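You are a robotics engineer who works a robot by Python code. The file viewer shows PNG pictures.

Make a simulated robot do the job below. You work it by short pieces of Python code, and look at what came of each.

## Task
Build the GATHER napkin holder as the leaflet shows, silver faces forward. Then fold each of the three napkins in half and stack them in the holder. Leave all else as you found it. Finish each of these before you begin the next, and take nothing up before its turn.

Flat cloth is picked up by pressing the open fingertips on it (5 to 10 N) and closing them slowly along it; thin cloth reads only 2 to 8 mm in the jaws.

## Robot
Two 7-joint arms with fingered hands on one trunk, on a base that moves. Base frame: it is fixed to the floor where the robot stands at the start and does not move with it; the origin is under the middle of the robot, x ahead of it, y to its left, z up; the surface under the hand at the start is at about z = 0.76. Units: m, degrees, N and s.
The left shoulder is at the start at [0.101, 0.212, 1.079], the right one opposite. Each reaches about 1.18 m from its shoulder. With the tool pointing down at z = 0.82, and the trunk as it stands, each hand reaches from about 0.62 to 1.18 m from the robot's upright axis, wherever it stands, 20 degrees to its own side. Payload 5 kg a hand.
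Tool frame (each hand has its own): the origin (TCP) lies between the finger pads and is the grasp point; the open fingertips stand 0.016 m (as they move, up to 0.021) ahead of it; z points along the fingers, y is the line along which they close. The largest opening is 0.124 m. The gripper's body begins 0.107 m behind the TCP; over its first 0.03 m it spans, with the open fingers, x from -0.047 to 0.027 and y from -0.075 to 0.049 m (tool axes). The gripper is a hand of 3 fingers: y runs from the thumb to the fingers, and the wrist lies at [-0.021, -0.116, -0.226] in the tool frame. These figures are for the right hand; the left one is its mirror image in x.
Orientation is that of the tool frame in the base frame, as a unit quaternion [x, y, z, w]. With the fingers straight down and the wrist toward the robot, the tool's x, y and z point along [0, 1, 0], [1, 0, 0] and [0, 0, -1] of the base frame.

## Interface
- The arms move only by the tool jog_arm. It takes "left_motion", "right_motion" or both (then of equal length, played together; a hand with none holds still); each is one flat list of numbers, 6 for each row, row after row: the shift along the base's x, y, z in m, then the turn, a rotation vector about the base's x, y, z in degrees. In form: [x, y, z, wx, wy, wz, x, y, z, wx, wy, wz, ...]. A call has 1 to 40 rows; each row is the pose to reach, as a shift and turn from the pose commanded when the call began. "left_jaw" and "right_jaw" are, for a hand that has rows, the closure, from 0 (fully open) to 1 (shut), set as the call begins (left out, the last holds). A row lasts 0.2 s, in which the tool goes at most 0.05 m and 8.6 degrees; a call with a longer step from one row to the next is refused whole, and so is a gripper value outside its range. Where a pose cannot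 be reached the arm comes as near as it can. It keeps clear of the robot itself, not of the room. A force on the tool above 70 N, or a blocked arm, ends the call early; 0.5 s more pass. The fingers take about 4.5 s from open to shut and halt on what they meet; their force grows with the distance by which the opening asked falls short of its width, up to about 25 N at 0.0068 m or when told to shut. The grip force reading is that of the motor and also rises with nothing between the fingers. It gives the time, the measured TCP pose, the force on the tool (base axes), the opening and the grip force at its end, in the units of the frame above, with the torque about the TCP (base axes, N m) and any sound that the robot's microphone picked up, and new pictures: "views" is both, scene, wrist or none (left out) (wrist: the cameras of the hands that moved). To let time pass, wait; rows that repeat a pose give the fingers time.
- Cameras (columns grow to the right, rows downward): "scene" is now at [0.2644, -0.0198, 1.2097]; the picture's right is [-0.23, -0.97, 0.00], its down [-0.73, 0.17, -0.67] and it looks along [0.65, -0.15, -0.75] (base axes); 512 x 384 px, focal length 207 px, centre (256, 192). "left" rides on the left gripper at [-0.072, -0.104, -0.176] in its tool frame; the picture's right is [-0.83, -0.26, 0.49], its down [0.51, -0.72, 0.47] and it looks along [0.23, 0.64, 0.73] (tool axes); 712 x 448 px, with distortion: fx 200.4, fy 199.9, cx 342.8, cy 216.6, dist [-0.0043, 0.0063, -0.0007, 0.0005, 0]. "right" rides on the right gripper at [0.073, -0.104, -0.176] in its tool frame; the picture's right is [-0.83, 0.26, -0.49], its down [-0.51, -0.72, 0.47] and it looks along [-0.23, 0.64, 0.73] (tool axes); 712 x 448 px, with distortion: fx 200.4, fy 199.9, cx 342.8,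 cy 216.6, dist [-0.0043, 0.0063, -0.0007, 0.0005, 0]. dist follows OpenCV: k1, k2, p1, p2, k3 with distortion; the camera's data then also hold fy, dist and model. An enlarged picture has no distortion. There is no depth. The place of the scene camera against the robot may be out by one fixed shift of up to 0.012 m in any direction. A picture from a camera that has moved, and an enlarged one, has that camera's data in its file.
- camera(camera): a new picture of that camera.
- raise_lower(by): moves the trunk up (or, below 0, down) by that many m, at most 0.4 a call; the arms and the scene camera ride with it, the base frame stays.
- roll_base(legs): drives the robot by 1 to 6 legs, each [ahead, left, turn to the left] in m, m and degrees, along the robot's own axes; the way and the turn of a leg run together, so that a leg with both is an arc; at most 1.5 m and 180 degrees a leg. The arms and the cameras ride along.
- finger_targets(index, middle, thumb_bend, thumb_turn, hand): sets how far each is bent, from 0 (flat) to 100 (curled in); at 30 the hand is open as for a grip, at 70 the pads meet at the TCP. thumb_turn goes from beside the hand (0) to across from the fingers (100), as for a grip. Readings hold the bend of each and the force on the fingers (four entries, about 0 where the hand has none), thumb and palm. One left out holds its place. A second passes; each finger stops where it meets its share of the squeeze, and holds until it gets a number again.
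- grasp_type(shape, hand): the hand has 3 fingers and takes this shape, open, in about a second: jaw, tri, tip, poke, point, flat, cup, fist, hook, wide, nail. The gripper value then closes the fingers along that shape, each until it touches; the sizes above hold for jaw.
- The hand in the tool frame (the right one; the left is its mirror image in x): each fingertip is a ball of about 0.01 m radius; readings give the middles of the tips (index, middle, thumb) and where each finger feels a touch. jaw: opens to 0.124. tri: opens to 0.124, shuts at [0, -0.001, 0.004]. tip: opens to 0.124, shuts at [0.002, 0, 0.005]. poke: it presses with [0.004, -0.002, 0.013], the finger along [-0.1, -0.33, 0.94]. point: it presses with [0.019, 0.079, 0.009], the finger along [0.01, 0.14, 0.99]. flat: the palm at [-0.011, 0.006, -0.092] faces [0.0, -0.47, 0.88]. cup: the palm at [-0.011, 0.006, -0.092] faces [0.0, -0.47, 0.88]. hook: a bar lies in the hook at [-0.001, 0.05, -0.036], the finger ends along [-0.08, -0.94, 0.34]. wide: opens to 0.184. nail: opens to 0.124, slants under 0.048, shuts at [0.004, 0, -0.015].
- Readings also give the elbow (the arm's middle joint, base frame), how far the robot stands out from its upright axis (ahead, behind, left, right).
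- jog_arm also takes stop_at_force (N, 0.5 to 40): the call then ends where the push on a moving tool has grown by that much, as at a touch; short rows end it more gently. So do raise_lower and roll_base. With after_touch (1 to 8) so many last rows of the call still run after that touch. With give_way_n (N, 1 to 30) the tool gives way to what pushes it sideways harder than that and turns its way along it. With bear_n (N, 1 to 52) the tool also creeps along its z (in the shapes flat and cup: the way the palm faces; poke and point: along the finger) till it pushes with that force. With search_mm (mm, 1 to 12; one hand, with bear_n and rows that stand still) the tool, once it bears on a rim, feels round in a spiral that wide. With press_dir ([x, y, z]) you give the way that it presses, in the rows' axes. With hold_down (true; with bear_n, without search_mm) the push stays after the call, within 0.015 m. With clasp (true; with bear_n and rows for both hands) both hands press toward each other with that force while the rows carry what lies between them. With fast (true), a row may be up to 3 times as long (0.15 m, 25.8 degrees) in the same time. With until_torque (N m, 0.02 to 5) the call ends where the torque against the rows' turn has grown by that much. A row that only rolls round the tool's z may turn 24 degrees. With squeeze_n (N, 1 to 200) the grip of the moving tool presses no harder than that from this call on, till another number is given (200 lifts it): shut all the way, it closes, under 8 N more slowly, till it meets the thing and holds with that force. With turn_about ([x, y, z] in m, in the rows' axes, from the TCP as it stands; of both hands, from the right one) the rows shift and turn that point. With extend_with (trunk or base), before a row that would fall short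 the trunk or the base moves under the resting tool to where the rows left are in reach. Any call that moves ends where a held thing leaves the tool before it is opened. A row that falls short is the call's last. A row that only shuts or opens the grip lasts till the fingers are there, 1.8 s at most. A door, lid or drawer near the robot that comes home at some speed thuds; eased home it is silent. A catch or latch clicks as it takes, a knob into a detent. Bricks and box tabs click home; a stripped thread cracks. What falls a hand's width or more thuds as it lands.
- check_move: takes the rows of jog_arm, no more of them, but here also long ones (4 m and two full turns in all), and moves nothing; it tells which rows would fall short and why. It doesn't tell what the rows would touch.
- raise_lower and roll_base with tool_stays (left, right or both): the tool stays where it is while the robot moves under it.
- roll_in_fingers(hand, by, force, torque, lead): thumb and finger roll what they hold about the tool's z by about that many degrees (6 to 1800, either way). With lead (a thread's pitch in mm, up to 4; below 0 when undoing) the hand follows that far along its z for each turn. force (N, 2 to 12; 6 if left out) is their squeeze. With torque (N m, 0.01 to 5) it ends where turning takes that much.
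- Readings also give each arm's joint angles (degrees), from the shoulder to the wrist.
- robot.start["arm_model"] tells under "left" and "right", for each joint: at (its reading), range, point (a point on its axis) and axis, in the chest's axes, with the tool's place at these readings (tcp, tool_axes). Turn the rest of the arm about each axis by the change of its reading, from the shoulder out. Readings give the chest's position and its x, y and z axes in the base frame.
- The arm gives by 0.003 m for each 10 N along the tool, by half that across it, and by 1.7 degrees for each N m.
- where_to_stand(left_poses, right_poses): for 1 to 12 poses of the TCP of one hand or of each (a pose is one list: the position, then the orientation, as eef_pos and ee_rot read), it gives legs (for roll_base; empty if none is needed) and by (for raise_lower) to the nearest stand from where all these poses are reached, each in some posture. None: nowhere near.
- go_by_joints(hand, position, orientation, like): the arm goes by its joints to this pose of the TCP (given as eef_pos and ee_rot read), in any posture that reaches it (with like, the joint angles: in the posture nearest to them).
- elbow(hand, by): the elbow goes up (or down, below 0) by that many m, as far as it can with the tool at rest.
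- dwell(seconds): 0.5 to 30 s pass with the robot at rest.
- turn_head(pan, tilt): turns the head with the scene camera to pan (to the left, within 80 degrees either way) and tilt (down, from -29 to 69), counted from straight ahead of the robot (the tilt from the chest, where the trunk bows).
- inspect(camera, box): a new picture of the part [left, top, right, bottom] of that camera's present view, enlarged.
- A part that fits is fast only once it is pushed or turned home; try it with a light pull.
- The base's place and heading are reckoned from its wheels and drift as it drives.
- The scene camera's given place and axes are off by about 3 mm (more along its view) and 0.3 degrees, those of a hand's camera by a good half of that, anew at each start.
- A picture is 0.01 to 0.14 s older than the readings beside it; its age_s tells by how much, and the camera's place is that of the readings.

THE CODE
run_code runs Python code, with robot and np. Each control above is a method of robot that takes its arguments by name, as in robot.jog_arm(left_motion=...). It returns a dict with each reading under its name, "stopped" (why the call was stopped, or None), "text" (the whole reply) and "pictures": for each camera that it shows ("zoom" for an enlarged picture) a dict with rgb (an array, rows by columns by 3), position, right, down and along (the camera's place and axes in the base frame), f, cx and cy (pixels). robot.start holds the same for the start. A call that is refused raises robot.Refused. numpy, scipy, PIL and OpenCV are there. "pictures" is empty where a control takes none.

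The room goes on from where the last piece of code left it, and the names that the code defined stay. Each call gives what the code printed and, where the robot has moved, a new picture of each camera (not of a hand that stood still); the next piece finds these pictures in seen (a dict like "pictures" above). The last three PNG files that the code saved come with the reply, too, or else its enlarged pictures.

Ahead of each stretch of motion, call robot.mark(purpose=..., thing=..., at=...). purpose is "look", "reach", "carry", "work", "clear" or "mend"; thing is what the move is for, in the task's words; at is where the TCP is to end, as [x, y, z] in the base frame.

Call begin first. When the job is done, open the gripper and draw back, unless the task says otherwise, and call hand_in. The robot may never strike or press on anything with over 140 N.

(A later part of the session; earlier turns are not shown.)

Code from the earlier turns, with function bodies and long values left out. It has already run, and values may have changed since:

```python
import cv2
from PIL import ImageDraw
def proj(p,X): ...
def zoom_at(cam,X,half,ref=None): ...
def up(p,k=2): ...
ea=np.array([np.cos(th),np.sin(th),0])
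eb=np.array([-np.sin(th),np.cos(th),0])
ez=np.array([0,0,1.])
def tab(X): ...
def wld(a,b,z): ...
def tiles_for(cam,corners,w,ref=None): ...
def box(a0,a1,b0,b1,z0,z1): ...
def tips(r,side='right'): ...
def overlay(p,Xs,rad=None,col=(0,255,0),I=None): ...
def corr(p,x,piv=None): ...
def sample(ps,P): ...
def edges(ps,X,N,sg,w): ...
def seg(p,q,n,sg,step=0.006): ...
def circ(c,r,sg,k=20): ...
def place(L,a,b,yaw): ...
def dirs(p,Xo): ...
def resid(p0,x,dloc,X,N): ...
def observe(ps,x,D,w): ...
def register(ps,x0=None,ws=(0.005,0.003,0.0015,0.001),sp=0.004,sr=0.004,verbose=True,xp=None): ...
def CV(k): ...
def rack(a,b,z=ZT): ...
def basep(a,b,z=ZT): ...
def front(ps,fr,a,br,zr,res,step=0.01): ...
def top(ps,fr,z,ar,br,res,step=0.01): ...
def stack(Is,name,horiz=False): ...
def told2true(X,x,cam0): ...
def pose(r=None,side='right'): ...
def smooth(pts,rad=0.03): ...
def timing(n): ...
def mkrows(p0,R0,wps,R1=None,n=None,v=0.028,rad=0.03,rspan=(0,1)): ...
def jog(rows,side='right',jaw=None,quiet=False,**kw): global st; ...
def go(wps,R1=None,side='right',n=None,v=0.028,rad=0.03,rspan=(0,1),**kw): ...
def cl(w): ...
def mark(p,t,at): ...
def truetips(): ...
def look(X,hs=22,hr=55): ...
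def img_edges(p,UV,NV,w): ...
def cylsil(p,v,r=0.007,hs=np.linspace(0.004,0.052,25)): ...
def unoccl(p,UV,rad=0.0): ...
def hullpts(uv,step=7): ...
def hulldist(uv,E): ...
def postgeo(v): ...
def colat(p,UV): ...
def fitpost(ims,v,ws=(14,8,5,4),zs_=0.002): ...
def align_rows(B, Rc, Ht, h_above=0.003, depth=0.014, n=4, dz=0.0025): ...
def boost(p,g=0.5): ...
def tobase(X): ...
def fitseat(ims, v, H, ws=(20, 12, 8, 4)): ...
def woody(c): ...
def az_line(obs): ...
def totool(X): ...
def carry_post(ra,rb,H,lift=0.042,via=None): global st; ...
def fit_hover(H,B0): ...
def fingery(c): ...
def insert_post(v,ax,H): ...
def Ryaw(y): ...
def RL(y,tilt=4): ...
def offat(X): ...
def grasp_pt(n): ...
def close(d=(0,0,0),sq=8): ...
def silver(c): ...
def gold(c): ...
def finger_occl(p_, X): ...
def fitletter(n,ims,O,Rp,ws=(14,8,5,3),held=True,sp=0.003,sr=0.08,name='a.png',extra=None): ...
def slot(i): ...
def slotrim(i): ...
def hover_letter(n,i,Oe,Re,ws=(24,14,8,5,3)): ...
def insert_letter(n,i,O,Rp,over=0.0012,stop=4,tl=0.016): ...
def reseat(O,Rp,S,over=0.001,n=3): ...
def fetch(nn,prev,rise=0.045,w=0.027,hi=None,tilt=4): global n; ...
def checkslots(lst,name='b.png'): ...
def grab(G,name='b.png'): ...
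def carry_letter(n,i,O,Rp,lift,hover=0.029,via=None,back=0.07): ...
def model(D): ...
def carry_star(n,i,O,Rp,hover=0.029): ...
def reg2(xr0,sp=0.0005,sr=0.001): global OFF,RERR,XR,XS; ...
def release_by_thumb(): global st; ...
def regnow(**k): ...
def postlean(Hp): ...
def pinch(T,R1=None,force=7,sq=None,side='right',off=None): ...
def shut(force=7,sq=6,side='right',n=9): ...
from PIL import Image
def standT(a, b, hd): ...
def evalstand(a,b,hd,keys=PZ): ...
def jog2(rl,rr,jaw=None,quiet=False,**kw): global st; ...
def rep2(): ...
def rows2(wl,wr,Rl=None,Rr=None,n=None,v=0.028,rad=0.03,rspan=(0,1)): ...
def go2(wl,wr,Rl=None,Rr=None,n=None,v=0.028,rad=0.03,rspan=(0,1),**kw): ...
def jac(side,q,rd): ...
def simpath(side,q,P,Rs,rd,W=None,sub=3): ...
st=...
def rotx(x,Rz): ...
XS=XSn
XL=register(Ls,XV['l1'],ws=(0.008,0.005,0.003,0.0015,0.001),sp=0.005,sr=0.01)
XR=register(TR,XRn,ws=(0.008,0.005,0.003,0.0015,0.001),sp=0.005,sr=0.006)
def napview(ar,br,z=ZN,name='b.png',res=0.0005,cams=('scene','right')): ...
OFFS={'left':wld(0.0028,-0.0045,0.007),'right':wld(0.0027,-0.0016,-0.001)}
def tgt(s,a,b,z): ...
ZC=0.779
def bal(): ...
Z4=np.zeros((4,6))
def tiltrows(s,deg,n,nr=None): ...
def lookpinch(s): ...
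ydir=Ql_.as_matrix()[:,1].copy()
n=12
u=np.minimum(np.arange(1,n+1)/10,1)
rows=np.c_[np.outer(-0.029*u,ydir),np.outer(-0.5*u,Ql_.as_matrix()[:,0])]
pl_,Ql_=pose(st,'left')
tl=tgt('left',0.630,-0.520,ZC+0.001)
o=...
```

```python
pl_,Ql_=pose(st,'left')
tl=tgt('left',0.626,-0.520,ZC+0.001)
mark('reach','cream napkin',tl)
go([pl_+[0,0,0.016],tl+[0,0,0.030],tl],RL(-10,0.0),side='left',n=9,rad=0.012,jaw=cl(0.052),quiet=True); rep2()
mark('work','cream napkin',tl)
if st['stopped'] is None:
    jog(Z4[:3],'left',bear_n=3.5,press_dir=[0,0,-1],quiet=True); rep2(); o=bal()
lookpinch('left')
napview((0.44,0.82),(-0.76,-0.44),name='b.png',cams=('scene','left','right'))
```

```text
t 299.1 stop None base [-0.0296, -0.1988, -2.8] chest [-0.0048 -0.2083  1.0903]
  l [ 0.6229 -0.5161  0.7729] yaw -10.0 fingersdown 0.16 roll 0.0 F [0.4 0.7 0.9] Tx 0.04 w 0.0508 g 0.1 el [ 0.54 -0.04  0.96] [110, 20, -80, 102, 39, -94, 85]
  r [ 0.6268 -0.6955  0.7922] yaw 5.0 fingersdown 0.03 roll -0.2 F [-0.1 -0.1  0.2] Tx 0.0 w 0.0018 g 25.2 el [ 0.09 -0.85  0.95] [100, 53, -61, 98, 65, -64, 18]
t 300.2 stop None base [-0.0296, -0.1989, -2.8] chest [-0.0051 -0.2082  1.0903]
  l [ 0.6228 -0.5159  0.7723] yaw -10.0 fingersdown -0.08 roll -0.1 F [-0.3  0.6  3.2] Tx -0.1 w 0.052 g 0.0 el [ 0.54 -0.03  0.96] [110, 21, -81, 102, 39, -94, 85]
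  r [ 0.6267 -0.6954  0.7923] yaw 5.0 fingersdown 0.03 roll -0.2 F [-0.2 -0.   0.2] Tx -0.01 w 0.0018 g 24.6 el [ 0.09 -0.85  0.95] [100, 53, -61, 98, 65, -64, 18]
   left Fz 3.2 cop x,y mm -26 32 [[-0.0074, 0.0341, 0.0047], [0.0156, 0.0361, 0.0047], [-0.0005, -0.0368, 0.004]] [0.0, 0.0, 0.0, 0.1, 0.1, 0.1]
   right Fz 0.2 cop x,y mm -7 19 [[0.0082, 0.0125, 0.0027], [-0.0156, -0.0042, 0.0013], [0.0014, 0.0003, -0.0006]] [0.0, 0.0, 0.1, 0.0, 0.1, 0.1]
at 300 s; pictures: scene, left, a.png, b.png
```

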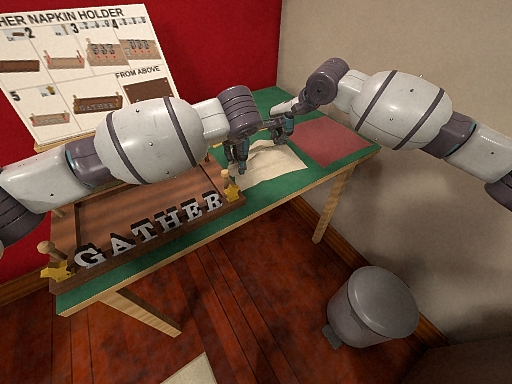

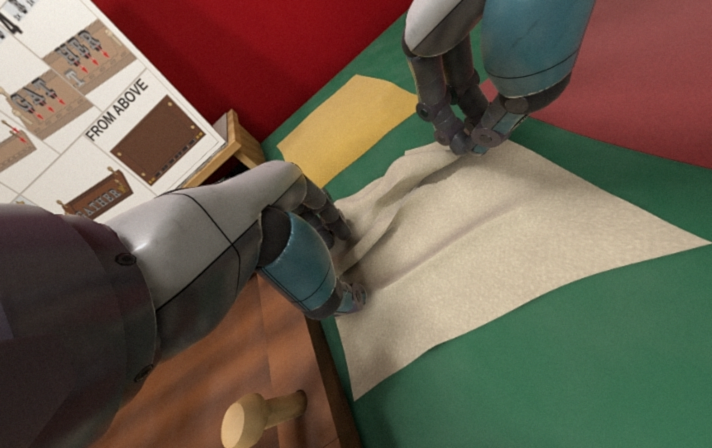

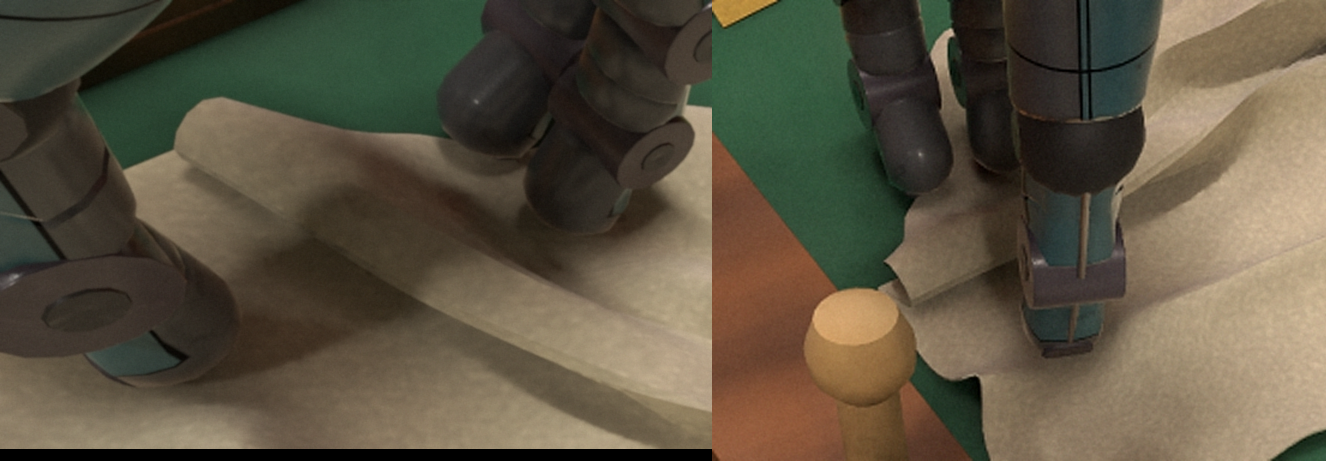

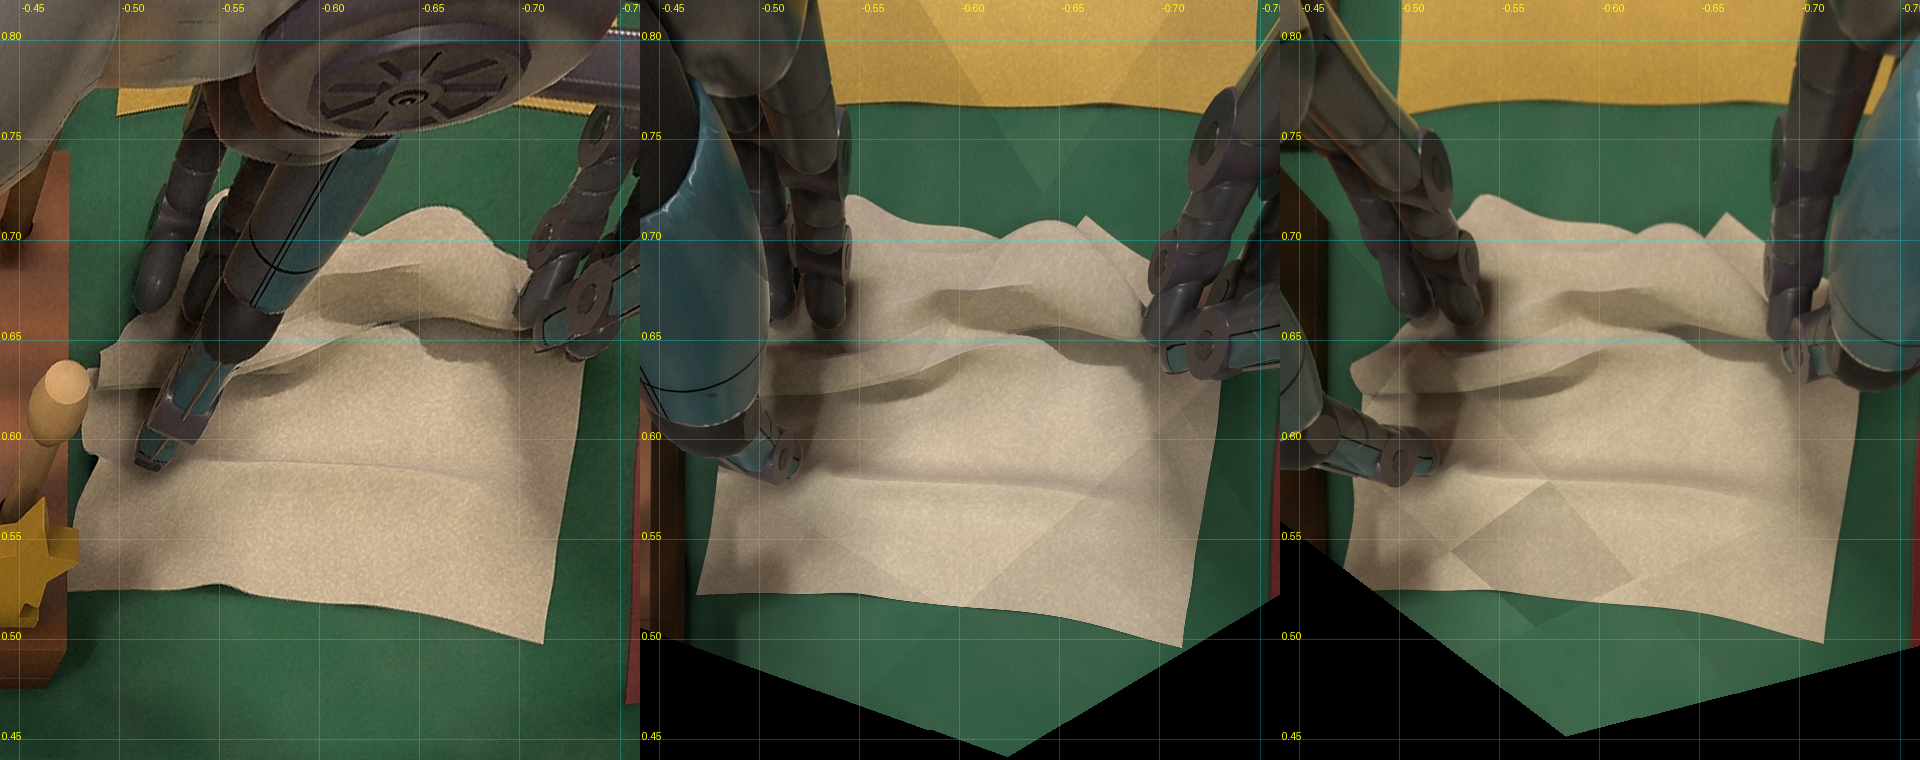

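```python
jog(tiltrows('left',0.3,9),'left',jaw=1.0,bear_n=3,press_dir=[0,0,-1],quiet=True); rep2(); bal()
lookpinch('left')
```

```text
t 305.3 stop None base [-0.0296, -0.1989, -2.8] chest [-0.0056 -0.208   1.0905]
  l [ 0.6231 -0.5152  0.772 ] yaw -10.0 fingersdown 0.24 roll 0.1 F [-1.2  1.6  5.1] Tx -0.02 w 0.0 g 25.0 el [ 0.54 -0.04  0.96] [110, 20, -80, 102, 39, -94, 85]
  r [ 0.6264 -0.6953  0.7927] yaw 5.0 fingersdown 0.03 roll -0.2 F [-0.1 -0.1  0.2] Tx 0.0 w 0.0 g 24.3 el [ 0.09 -0.85  0.96] [100, 53, -61, 98, 65, -64, 18]
   left Fz 5.1 cop x,y mm -16 4 [[-0.0101, 0.0132, 0.0053], [0.0153, 0.0064, 0.0034], [-0.0024, -0.0057, 0.0028]] [0.2, 0.1, 0.0, 0.0, 0.0, 0.0]
   right Fz 0.2 cop x,y mm -19 -7 [[0.0089, 0.0092, 0.0053], [-0.0159, 0.005, 0.0052], [-0.0008, -0.0082, 0.0015]] [0.0, 0.1, 0.0, 0.0, 0.0, 0.0]
at 305 s; pictures: scene, left, a.png
```

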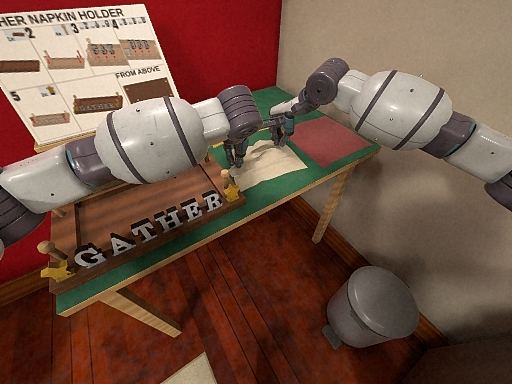

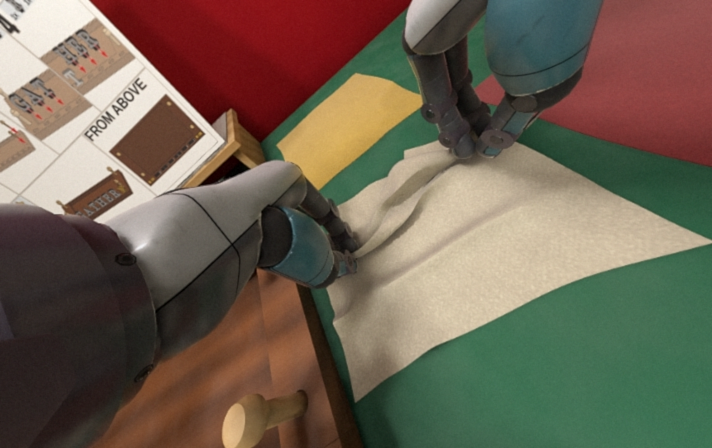

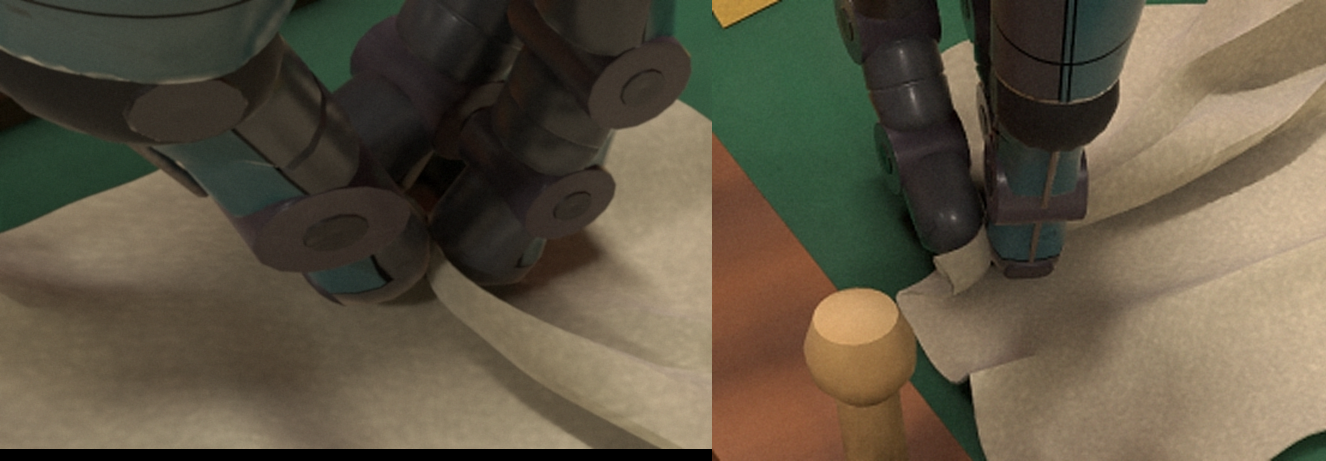

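```python
print(st['text'])
lookpinch('right')
napview((0.44,0.82),(-0.76,-0.44),name='b.png',cams=('scene','left','right'))
```

```text
clock: 305.3
left_eef_pos: [0.7438, -0.317, 0.772]
left_ee_rot: [0.666, 0.746, -0.001, -0.002]
left_force: [-1.6, 1.2, 5.1]
left_ft_torque: [-0.08, -0.03, -0.03]
left_width: 0.0
left_gripper_force: 25.0
left_shape: jaw
left_bend: [68.0, 71.0, 70.0, 100.0]
left_finger forces: [0.2, 0.1, 0.0, 0.0, 0.0, 0.0]
left_fingertips: [[-0.0101, 0.0132, 0.0053], [0.0153, 0.0064, 0.0034], [-0.0024, -0.0057, 0.0028]]
left_joint angles: [110.4, 20.5, -80.4, 101.6, 38.9, -94.4, 84.8]
left_elbow: [0.5319, 0.121, 0.9559]
right_eef_pos: [0.7981, -0.4888, 0.7927]
right_ee_rot: [0.563, 0.827, -0.001, 0.001]
right_force: [-0.1, -0.1, 0.2]
right_ft_torque: [-0.01, 0.0, 0.0]
right_width: 0.0
right_gripper_force: 24.3
right_shape: jaw
right_bend: [70.0, 71.0, 69.0, 100.0]
right_finger forces: [0.0, 0.1, 0.0, 0.0, 0.0, 0.0]
right_fingertips: [[0.0089, 0.0092, 0.0053], [-0.0159, 0.005, 0.0052], [-0.0008, -0.0082, 0.0015]]
right_joint angles: [100.2, 52.7, -61.0, 98.3, 64.8, -63.9, 17.6]
right_elbow: [0.3308, -0.789, 0.955]
left joints allow a turn about the tool's z of: [240.0, -50.0]
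trunk travel left (down, up): [-0.267, 0.297]
robot x, y, heading: [-0.0296, -0.1989, -2.8]
stands out: [0.9, 0.3, 0.42, 0.66]
chest position: [0.0537, -0.201, 1.0905]
chest axes: [[0.8027, -0.0415, -0.595], [0.0516, 0.9987, 0.0], [0.5942, -0.0307, 0.8037]]
head pan, tilt: [-13.2, 48.2]
at 305 s; pictures: a.png, b.png
```

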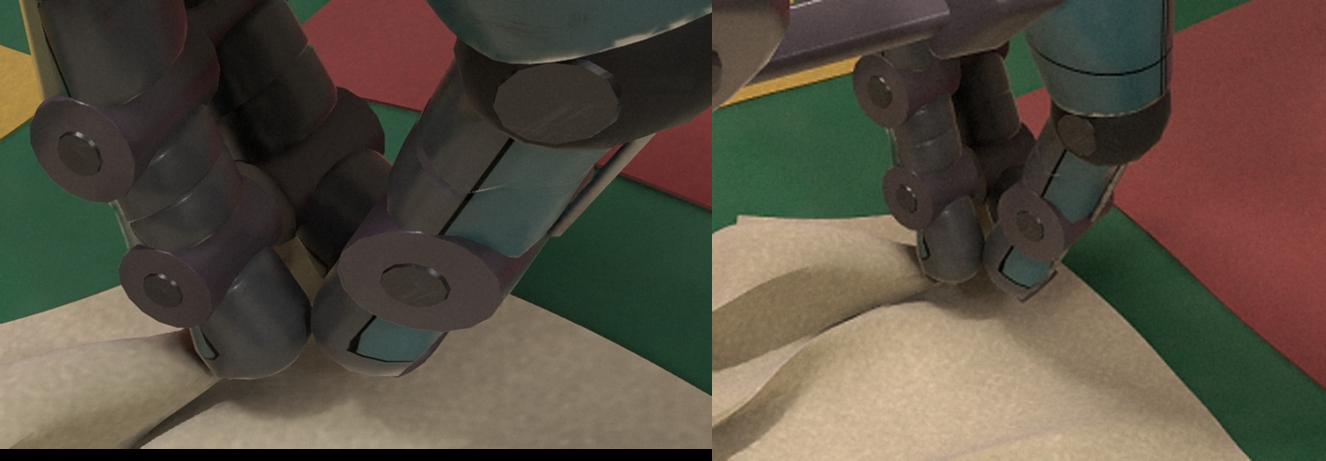

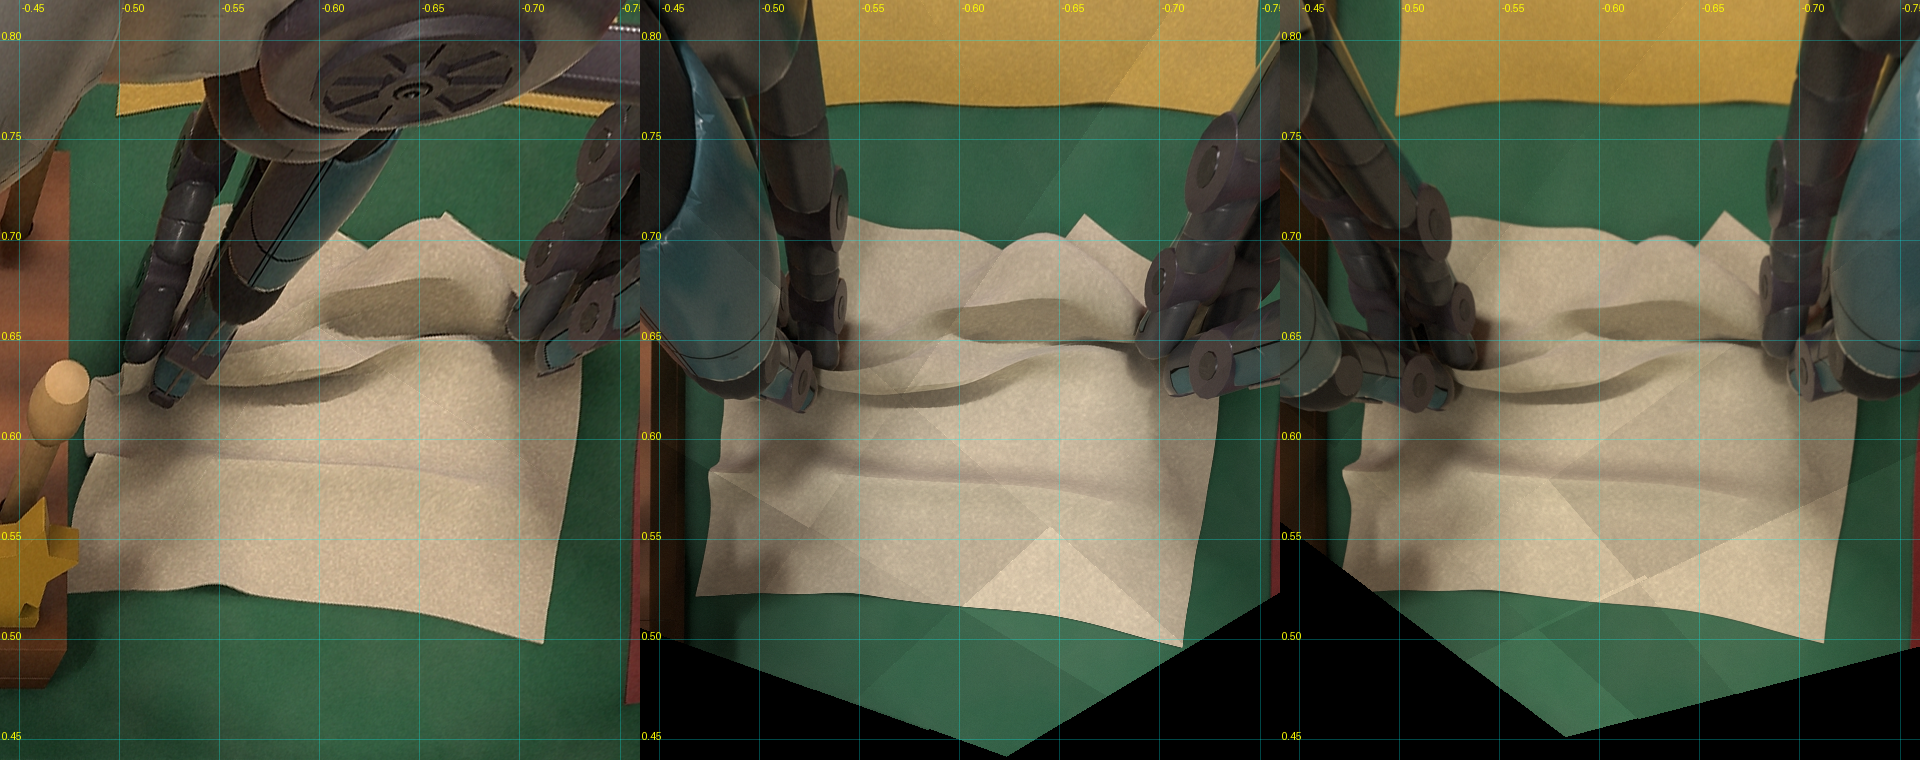

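```python
pl_,Ql_=pose(st,'left')
mark('work','cream napkin',pl_+[0,0,0.03])
go([pl_+[0,0,0.03]],None,side='left',n=5,quiet=True); rep2(); print(st['left_fingertips'])
lookpinch('right')
napview((0.44,0.82),(-0.76,-0.44),name='b.png',cams=('scene','left','right'))
```

```text
t 306.8 stop None base [-0.0296, -0.1989, -2.8] chest [-0.0049 -0.2082  1.0904]
  l [ 0.6229 -0.5156  0.8003] yaw -10.0 fingersdown 0.32 roll 0.0 F [0.3 0.5 0.2] Tx 0.04 w 0.0 g 25.1 el [ 0.55 -0.04  0.97] [112, 20, -79, 102, 41, -96, 84]
  r [ 0.6269 -0.6956  0.7922] yaw 5.0 fingersdown 0.03 roll -0.2 F [-0.2 -0.1  0.3] Tx -0.01 w 0.0 g 3.2 el [ 0.09 -0.85  0.95] [100, 53, -61, 98, 65, -64, 18]
[[-0.0101, 0.0132, 0.0053], [0.0157, 0.0072, 0.0019], [-0.0024, -0.0057, 0.0028]]
at 307 s; pictures: scene, left, a.png, b.png
```

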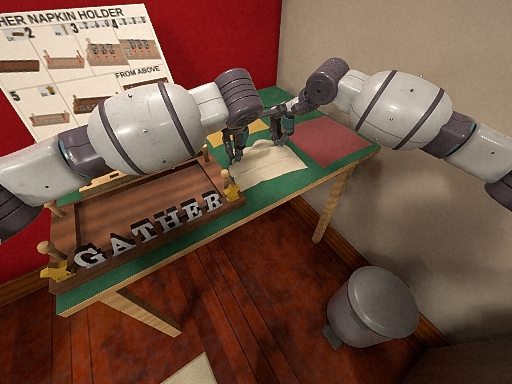

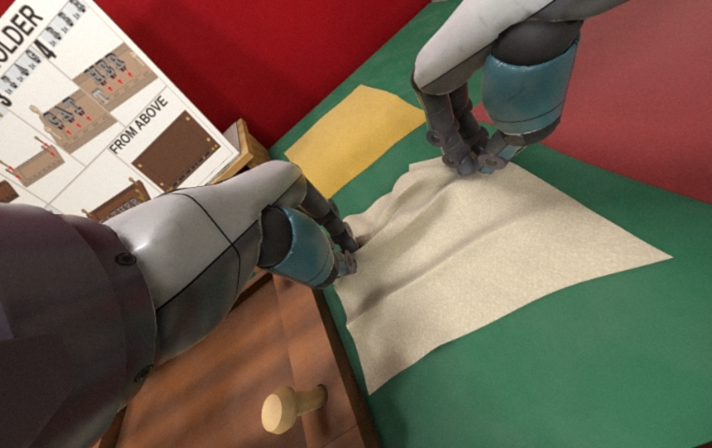

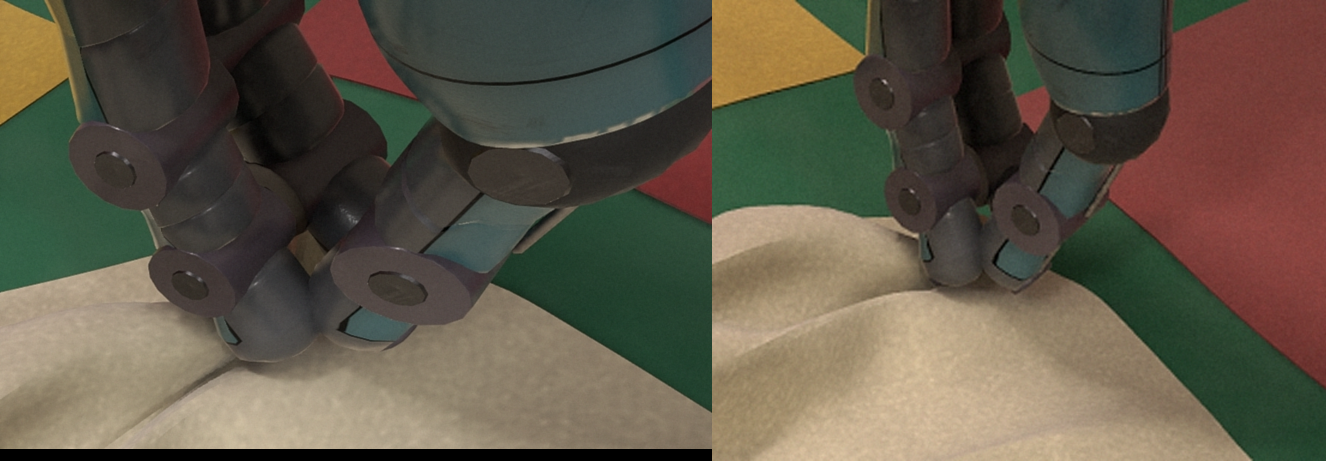

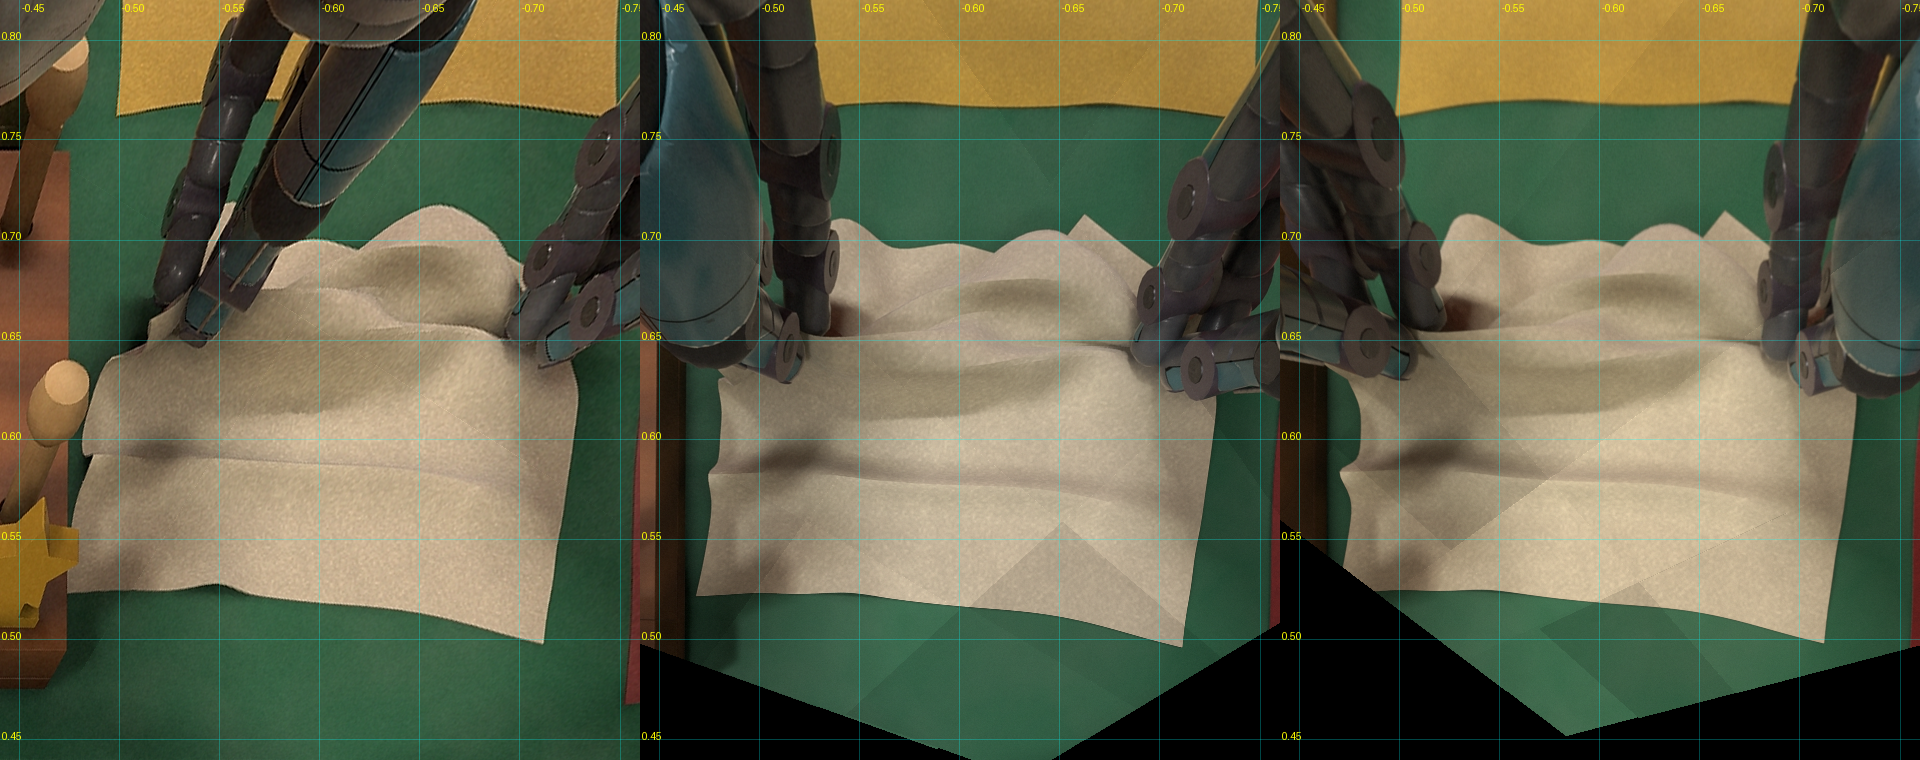

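```python
pr_,Qr_=pose(st,'right')
tr=tgt('right',0.627,-0.690,ZC+0.001)
mark('reach','cream napkin',tr)
rows=mkrows(pr_,Qr_,[pr_+[0,0,0.010],tr+[0,0,0.024]],RL(5,0.6),7,rad=0.005)
r2=mkrows(pr_,Qr_,[tr],RL(5,0.6),1)[-1]
rows=np.r_[rows,[rows[-1]+(r2-rows[-1])*u for u in (0.2,0.55,0.85,1)]]
jog(rows,'right',jaw=cl(0.05),quiet=True); rep2()
mark('work','cream napkin',tr)
if st['stopped'] is None:
    jog(Z4[:3],'right',bear_n=3.5,press_dir=[0,0,-1],quiet=True); rep2(); o=bal()
lookpinch('right')
napview((0.44,0.82),(-0.76,-0.44),name='b.png',cams=('scene','left','right'))
```

```text
t 309.5 stop None base [-0.0296, -0.1989, -2.8] chest [-0.0049 -0.2082  1.0904]
  l [ 0.6229 -0.5156  0.8002] yaw -10.0 fingersdown 0.31 roll 0.2 F [0.3 0.7 0.2] Tx 0.04 w 0.0 g 24.9 el [ 0.55 -0.04  0.97] [112, 20, -79, 102, 41, -96, 84]
  r [ 0.6244 -0.6881  0.7809] yaw 5.0 fingersdown -0.67 roll 0.0 F [-0.1  0.   0.2] Tx 0.0 w 0.0508 g 0.0 el [ 0.09 -0.85  0.95] [99, 53, -61, 99, 63, -63, 19]
t 310.6 stop None base [-0.0296, -0.1989, -2.8] chest [-0.0053 -0.2079  1.0905]
  l [ 0.6228 -0.5154  0.8005] yaw -10.0 fingersdown 0.32 roll 0.0 F [0.2 0.6 0.1] Tx 0.01 w 0.0 g 24.6 el [ 0.55 -0.04  0.97] [112, 20, -79, 102, 41, -96, 84]
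  r [ 0.6245 -0.6882  0.7789] yaw 5.0 fingersdown -0.57 roll -0.0 F [ 0.1 -0.1  5. ] Tx 0.2 w 0.05 g 0.1 el [ 0.09 -0.85  0.95] [98, 53, -61, 99, 63, -63, 19]
   left Fz 0.1 cop x,y mm -238 -27 [[-0.0101, 0.0132, 0.0053], [0.0157, 0.0072, 0.0019], [-0.0024, -0.0057, 0.0028]] [0.0, 0.1, 0.0, 0.0, 0.0, 0.0]
   right Fz 5.0 cop x,y mm -2 -39 [[0.0088, 0.0346, 0.0049], [-0.016, 0.0353, 0.0059], [0.0005, -0.0362, 0.0042]] [0.0, 0.1, 0.0, 0.0, 0.2, 0.1]
at 311 s; pictures: scene, right, a.png, b.png
```

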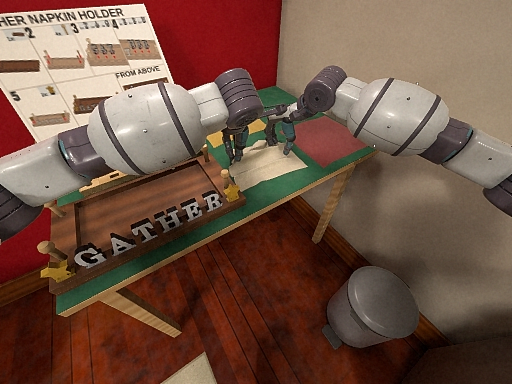

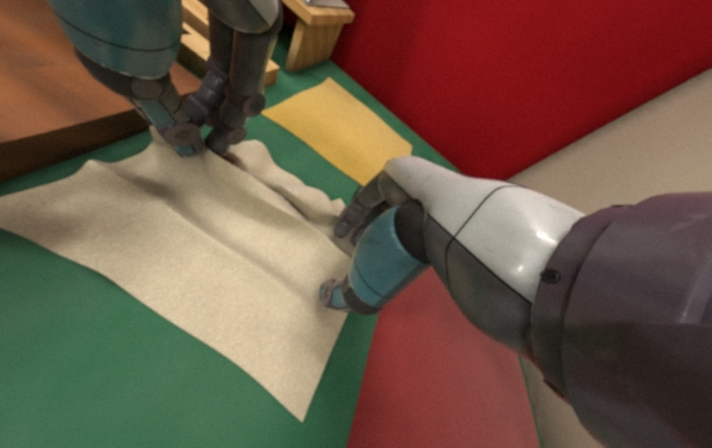

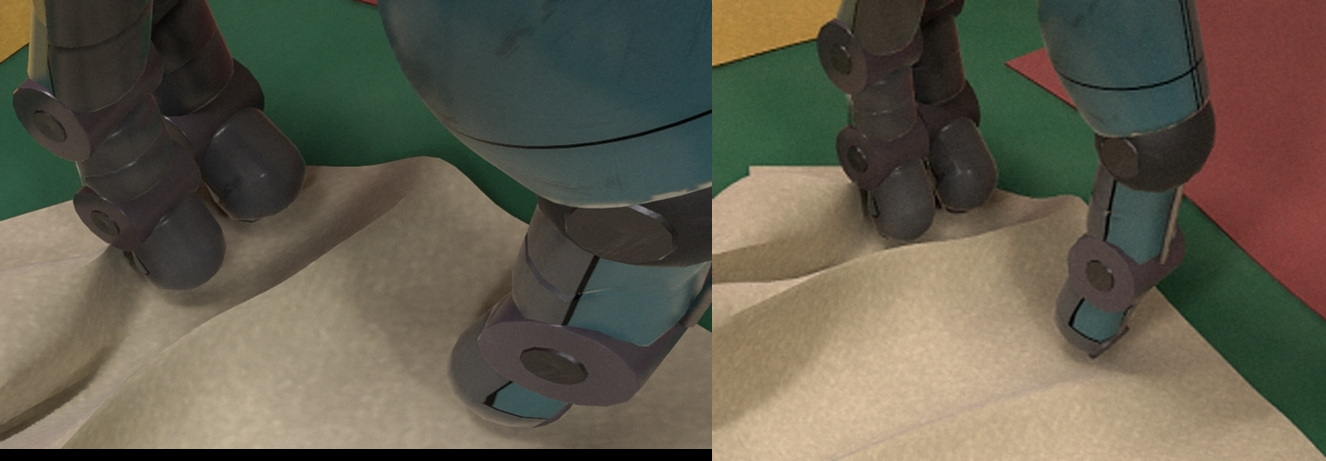

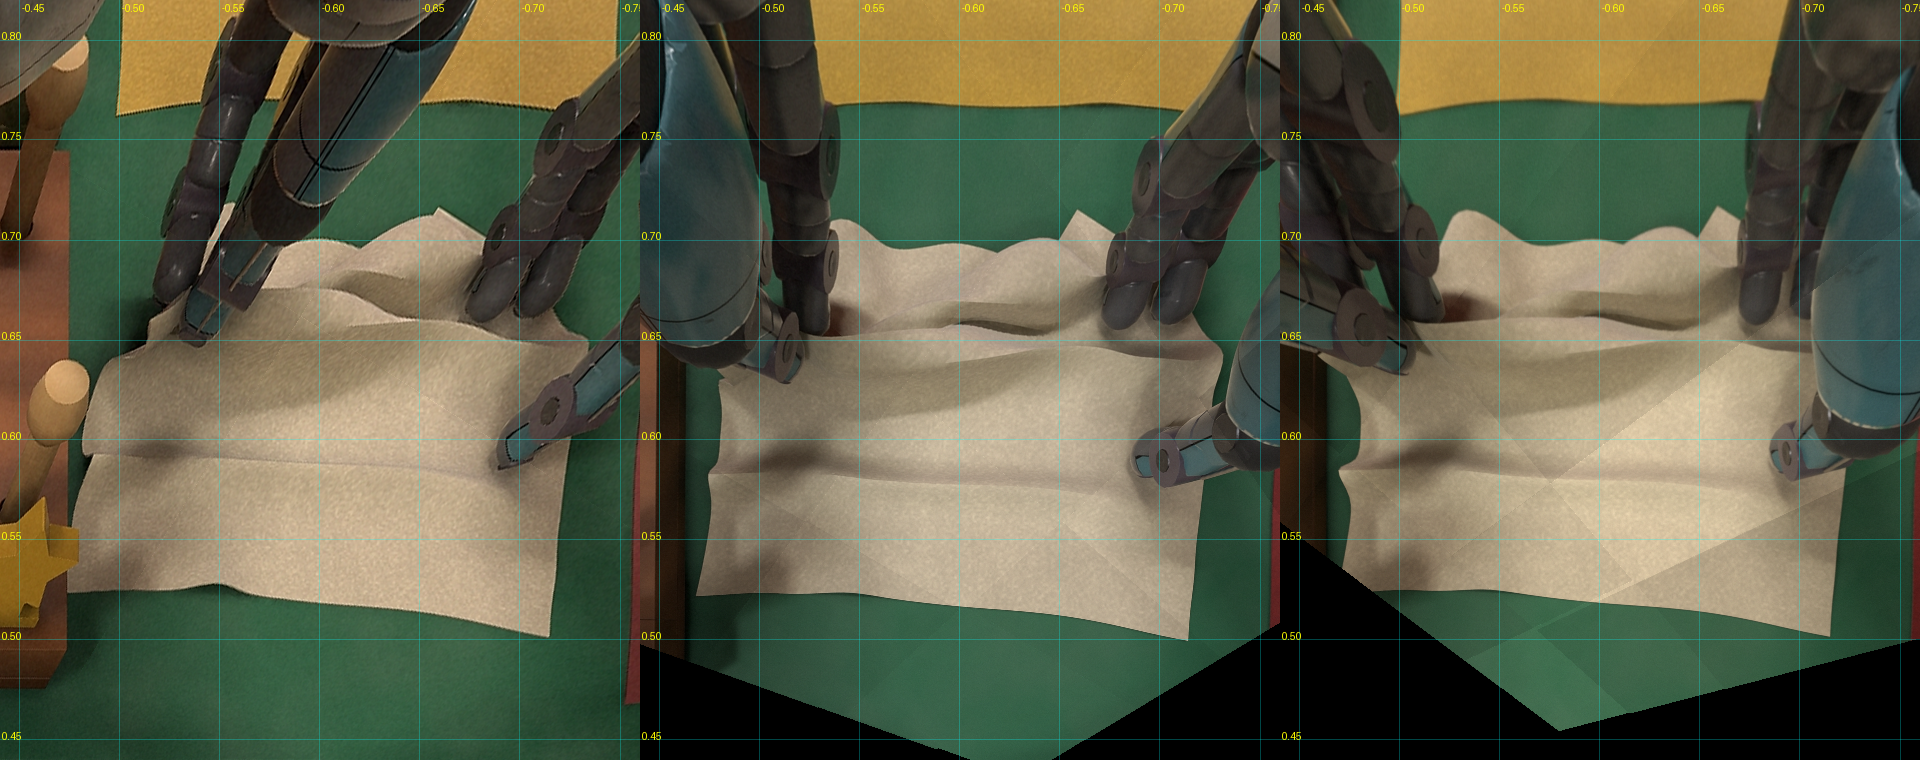

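```python
jog(tiltrows('right',0.6,2,1),'right',bear_n=3,press_dir=[0,0,-1],quiet=True); rep2(); o=bal()
jog(tiltrows('right',0.4,9),'right',jaw=1.0,bear_n=3,press_dir=[0,0,-1],quiet=True); rep2(); bal()
lookpinch('right')
```

```text
t 311.4 stop None base [-0.0295, -0.1989, -2.8] chest [-0.005  -0.208   1.0904]
  l [ 0.623  -0.5155  0.8002] yaw -10.0 fingersdown 0.31 roll 0.2 F [0.3 0.5 0.3] Tx 0.03 w 0.0 g 25.1 el [ 0.55 -0.04  0.97] [112, 20, -79, 102, 41, -96, 84]
  r [ 0.6242 -0.6881  0.779 ] yaw 5.0 fingersdown -0.03 roll 0.2 F [ 0.7 -0.2  1.9] Tx -0.01 w 0.0485 g 0.0 el [ 0.09 -0.85  0.95] [99, 52, -61, 99, 64, -63, 18]
   left Fz 0.3 cop x,y mm -213 -64 [[-0.0101, 0.0132, 0.0053], [0.0157, 0.0072, 0.0019], [-0.0024, -0.0057, 0.0028]] [0.0, 0.0, 0.0, 0.0, 0.0, 0.1]
   right Fz 1.9 cop x,y mm -14 6 [[0.0088, 0.0346, 0.0049], [-0.016, 0.0353, 0.0059], [0.0005, -0.0362, 0.0042]] [0.0, 0.0, 0.1, 0.1, 0.0, 0.0]
t 315.8 stop None base [-0.0296, -0.1989, -2.8] chest [-0.0049 -0.2079  1.0904]
  l [ 0.623  -0.5154  0.8003] yaw -10.0 fingersdown 0.31 roll 0.2 F [0.2 0.4 0.1] Tx 0.02 w 0.0 g 25.2 el [ 0.55 -0.04  0.97] [112, 20, -79, 102, 41, -96, 84]
  r [ 0.6241 -0.6881  0.7793] yaw 5.0 fingersdown 0.51 roll -0.1 F [ 0.7 -0.6  2.6] Tx -0.01 w 0.0 g 24.8 el [ 0.09 -0.85  0.95] [99, 52, -61, 99, 64, -64, 18]
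   left Fz 0.1 cop x,y mm -216 -44 [[-0.0101, 0.0132, 0.0053], [0.0157, 0.0072, 0.0019], [-0.0024, -0.0057, 0.0028]] [0.1, 0.0, 0.0, 0.0, 0.0, 0.1]
   right Fz 2.6 cop x,y mm -14 3 [[0.0081, 0.012, 0.0026], [-0.0133, 0.0052, 0.0067], [0.0016, -0.0079, 0.0031]] [0.1, 0.3, 0.0, 0.0, 0.1, 0.0]
at 316 s; pictures: scene, right, a.png
```

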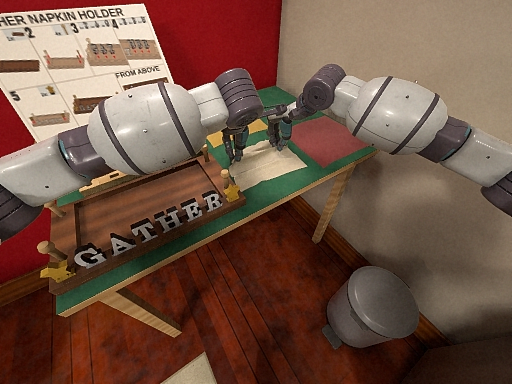

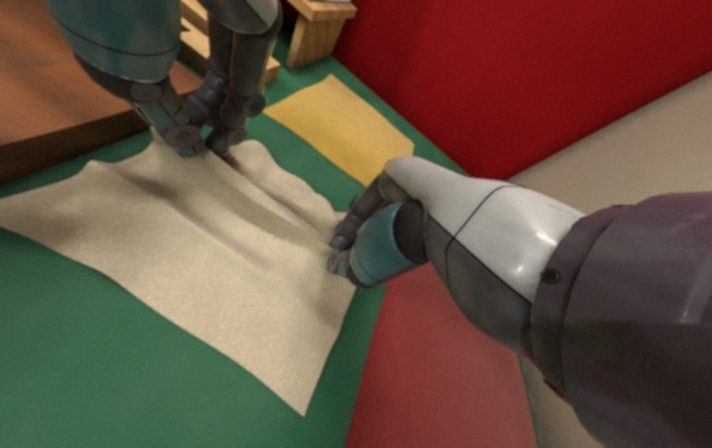

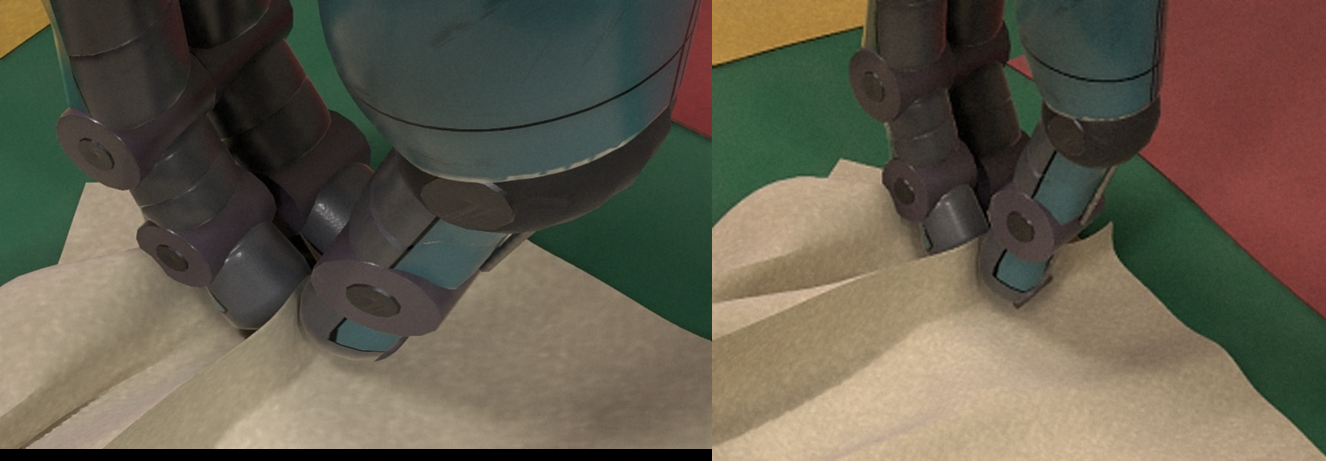

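```python
pl_,Ql_=pose(st,'left'); pr_,Qr_=pose(st,'right')
tl=wld(0.600,-0.5155-0.012,0.945-0.007); tr=wld(0.600,-0.688-0.014,0.945+0.001)
mark('work','cream napkin',tr)
go2([pl_+wld(0,-0.003,0.03),tl],[pr_+wld(0,-0.004,0.055),tr],n=12)
print(st['left_fingertips'],st['right_fingertips'])
def lookhang(name='a.png',dz=0.08):
    c=(pose(st,'left')[0]+pose(st,'right')[0])/2-[0,0,dz]
    a=zoom_at('scene',c,70); b=zoom_at('left',c,170); d=zoom_at('right',c,170)
    stack([up(a,1.17)['rgb'],b['rgb'],d['rgb']],name,True); return a,b,d
HG=lookhang()
```

```text
t 318.8 stop None base [-0.0296, -0.1988, -2.8] chest [-0.0048 -0.208   1.0902]
  l [ 0.6003 -0.5279  0.9379] yaw -9.9 fingersdown 0.32 roll 0.0 F [ 0.2  0.9 -0.2] Tx -0.01 w 0.0 g 25.2 el [ 0.56 -0.06  1.06] [123, 18, -76, 103, 52, -103, 85]
  r [ 0.6001 -0.7019  0.9459] yaw 4.8 fingersdown 0.48 roll 0.1 F [-0.1 -0.2  0.2] Tx 0.03 w 0.0 g 24.7 el [ 0.1  -0.86  1.01] [110, 54, -56, 101, 73, -77, 17]
[[-0.0101, 0.0132, 0.0053], [0.0157, 0.0072, 0.0019], [-0.0024, -0.0057, 0.0028]] [[0.0081, 0.012, 0.0026], [-0.0133, 0.0052, 0.0067], [0.0032, -0.0066, 0.0034]]
at 319 s; pictures: scene, right, left
```

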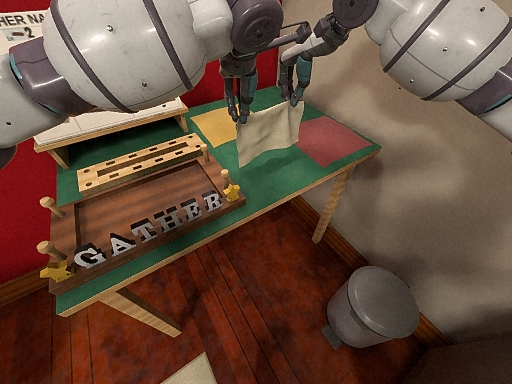

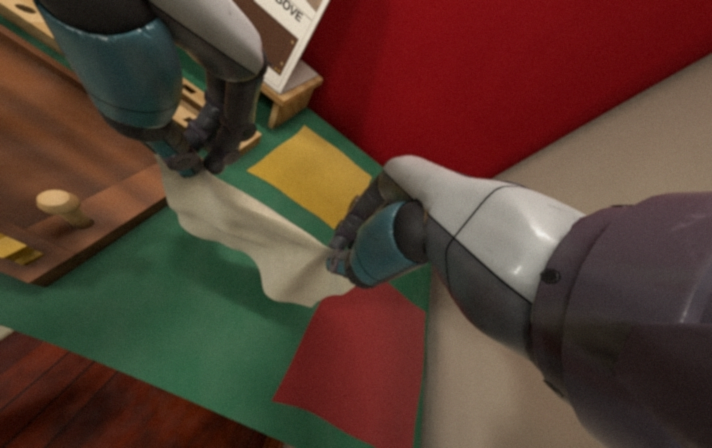

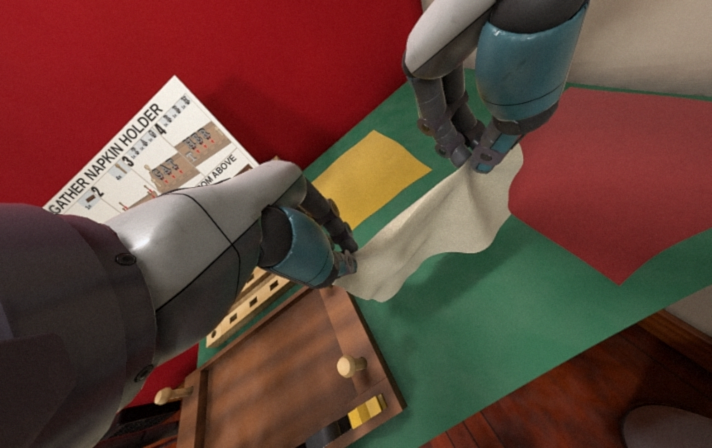

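```python
def orthoa(ps,a,br,zr,res=0.0004):
    bs=np.arange(br[1],br[0],-res); zs=np.arange(zr[1],zr[0],-res); B_,Z_=np.meshgrid(bs,zs)
    P=a*ea+B_[...,None]*eb+Z_[...,None]*ez; out=np.zeros(B_.shape+(3,),np.uint8)
    for p in ps:
        uv=proj(p,P).astype(np.float32); H,W=p['rgb'].shape[:2]
        m=(uv[...,0]>1)&(uv[...,0]<W-2)&(uv[...,1]>1)&(uv[...,1]<H-2)
        im=cv2.remap(np.asarray(p['rgb']).astype(np.uint8),uv[...,0]-0.5,uv[...,1]-0.5,cv2.INTER_CUBIC); out[m]=im[m]
    I=Image.fromarray(out); d=ImageDraw.Draw(I)
    for z in np.arange(np.ceil(zr[0]/0.02)*0.02,zr[1],0.02):
        y=(zr[1]-z)/res; d.line([(0,y),(12,y)],fill=(0,255,255)); d.text((14,y-5),f'{z:.2f}',fill=(255,255,0))
    for b in np.arange(np.ceil(br[0]/0.05)*0.05,br[1],0.05):
        x=(br[1]-b)/res; d.line([(x,0),(x,12)],fill=(0,255,255)); d.text((x+2,2),f'{b:.2f}',fill=(255,255,0))
    return I
def hangview(name='a.png'):
    l,r=tab(pose(st,'left')[0]+OFFS['left']),tab(pose(st,'right')[0]+OFFS['right']); a=(l[0]+r[0])/2
    br=(r[1]-0.07,l[1]+0.07); zr=(l[2]-0.21,l[2]+0.04)
    T=[corr(t_,XS) for t_ in tiles_for('scene',box(a,a,br[0],br[1],zr[0],zr[1]),86)]
    c=wld(a,(l[1]+r[1])/2,l[2]-0.05)
    b=corr(zoom_at('left',c,150),XL); d=corr(zoom_at('right',c,150),XR)
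    I=orthoa(T,a,br,zr); I2=np.concatenate([b['rgb'][:440],d['rgb'][:440]],0)
    stack([I,I2],name,True); print(l,r); return T,b,d
HG=hangview()
```

```text
[ 0.6031 -0.5324  0.9449] [ 0.6028 -0.7035  0.9449]
at 321 s; pictures: a.png
```

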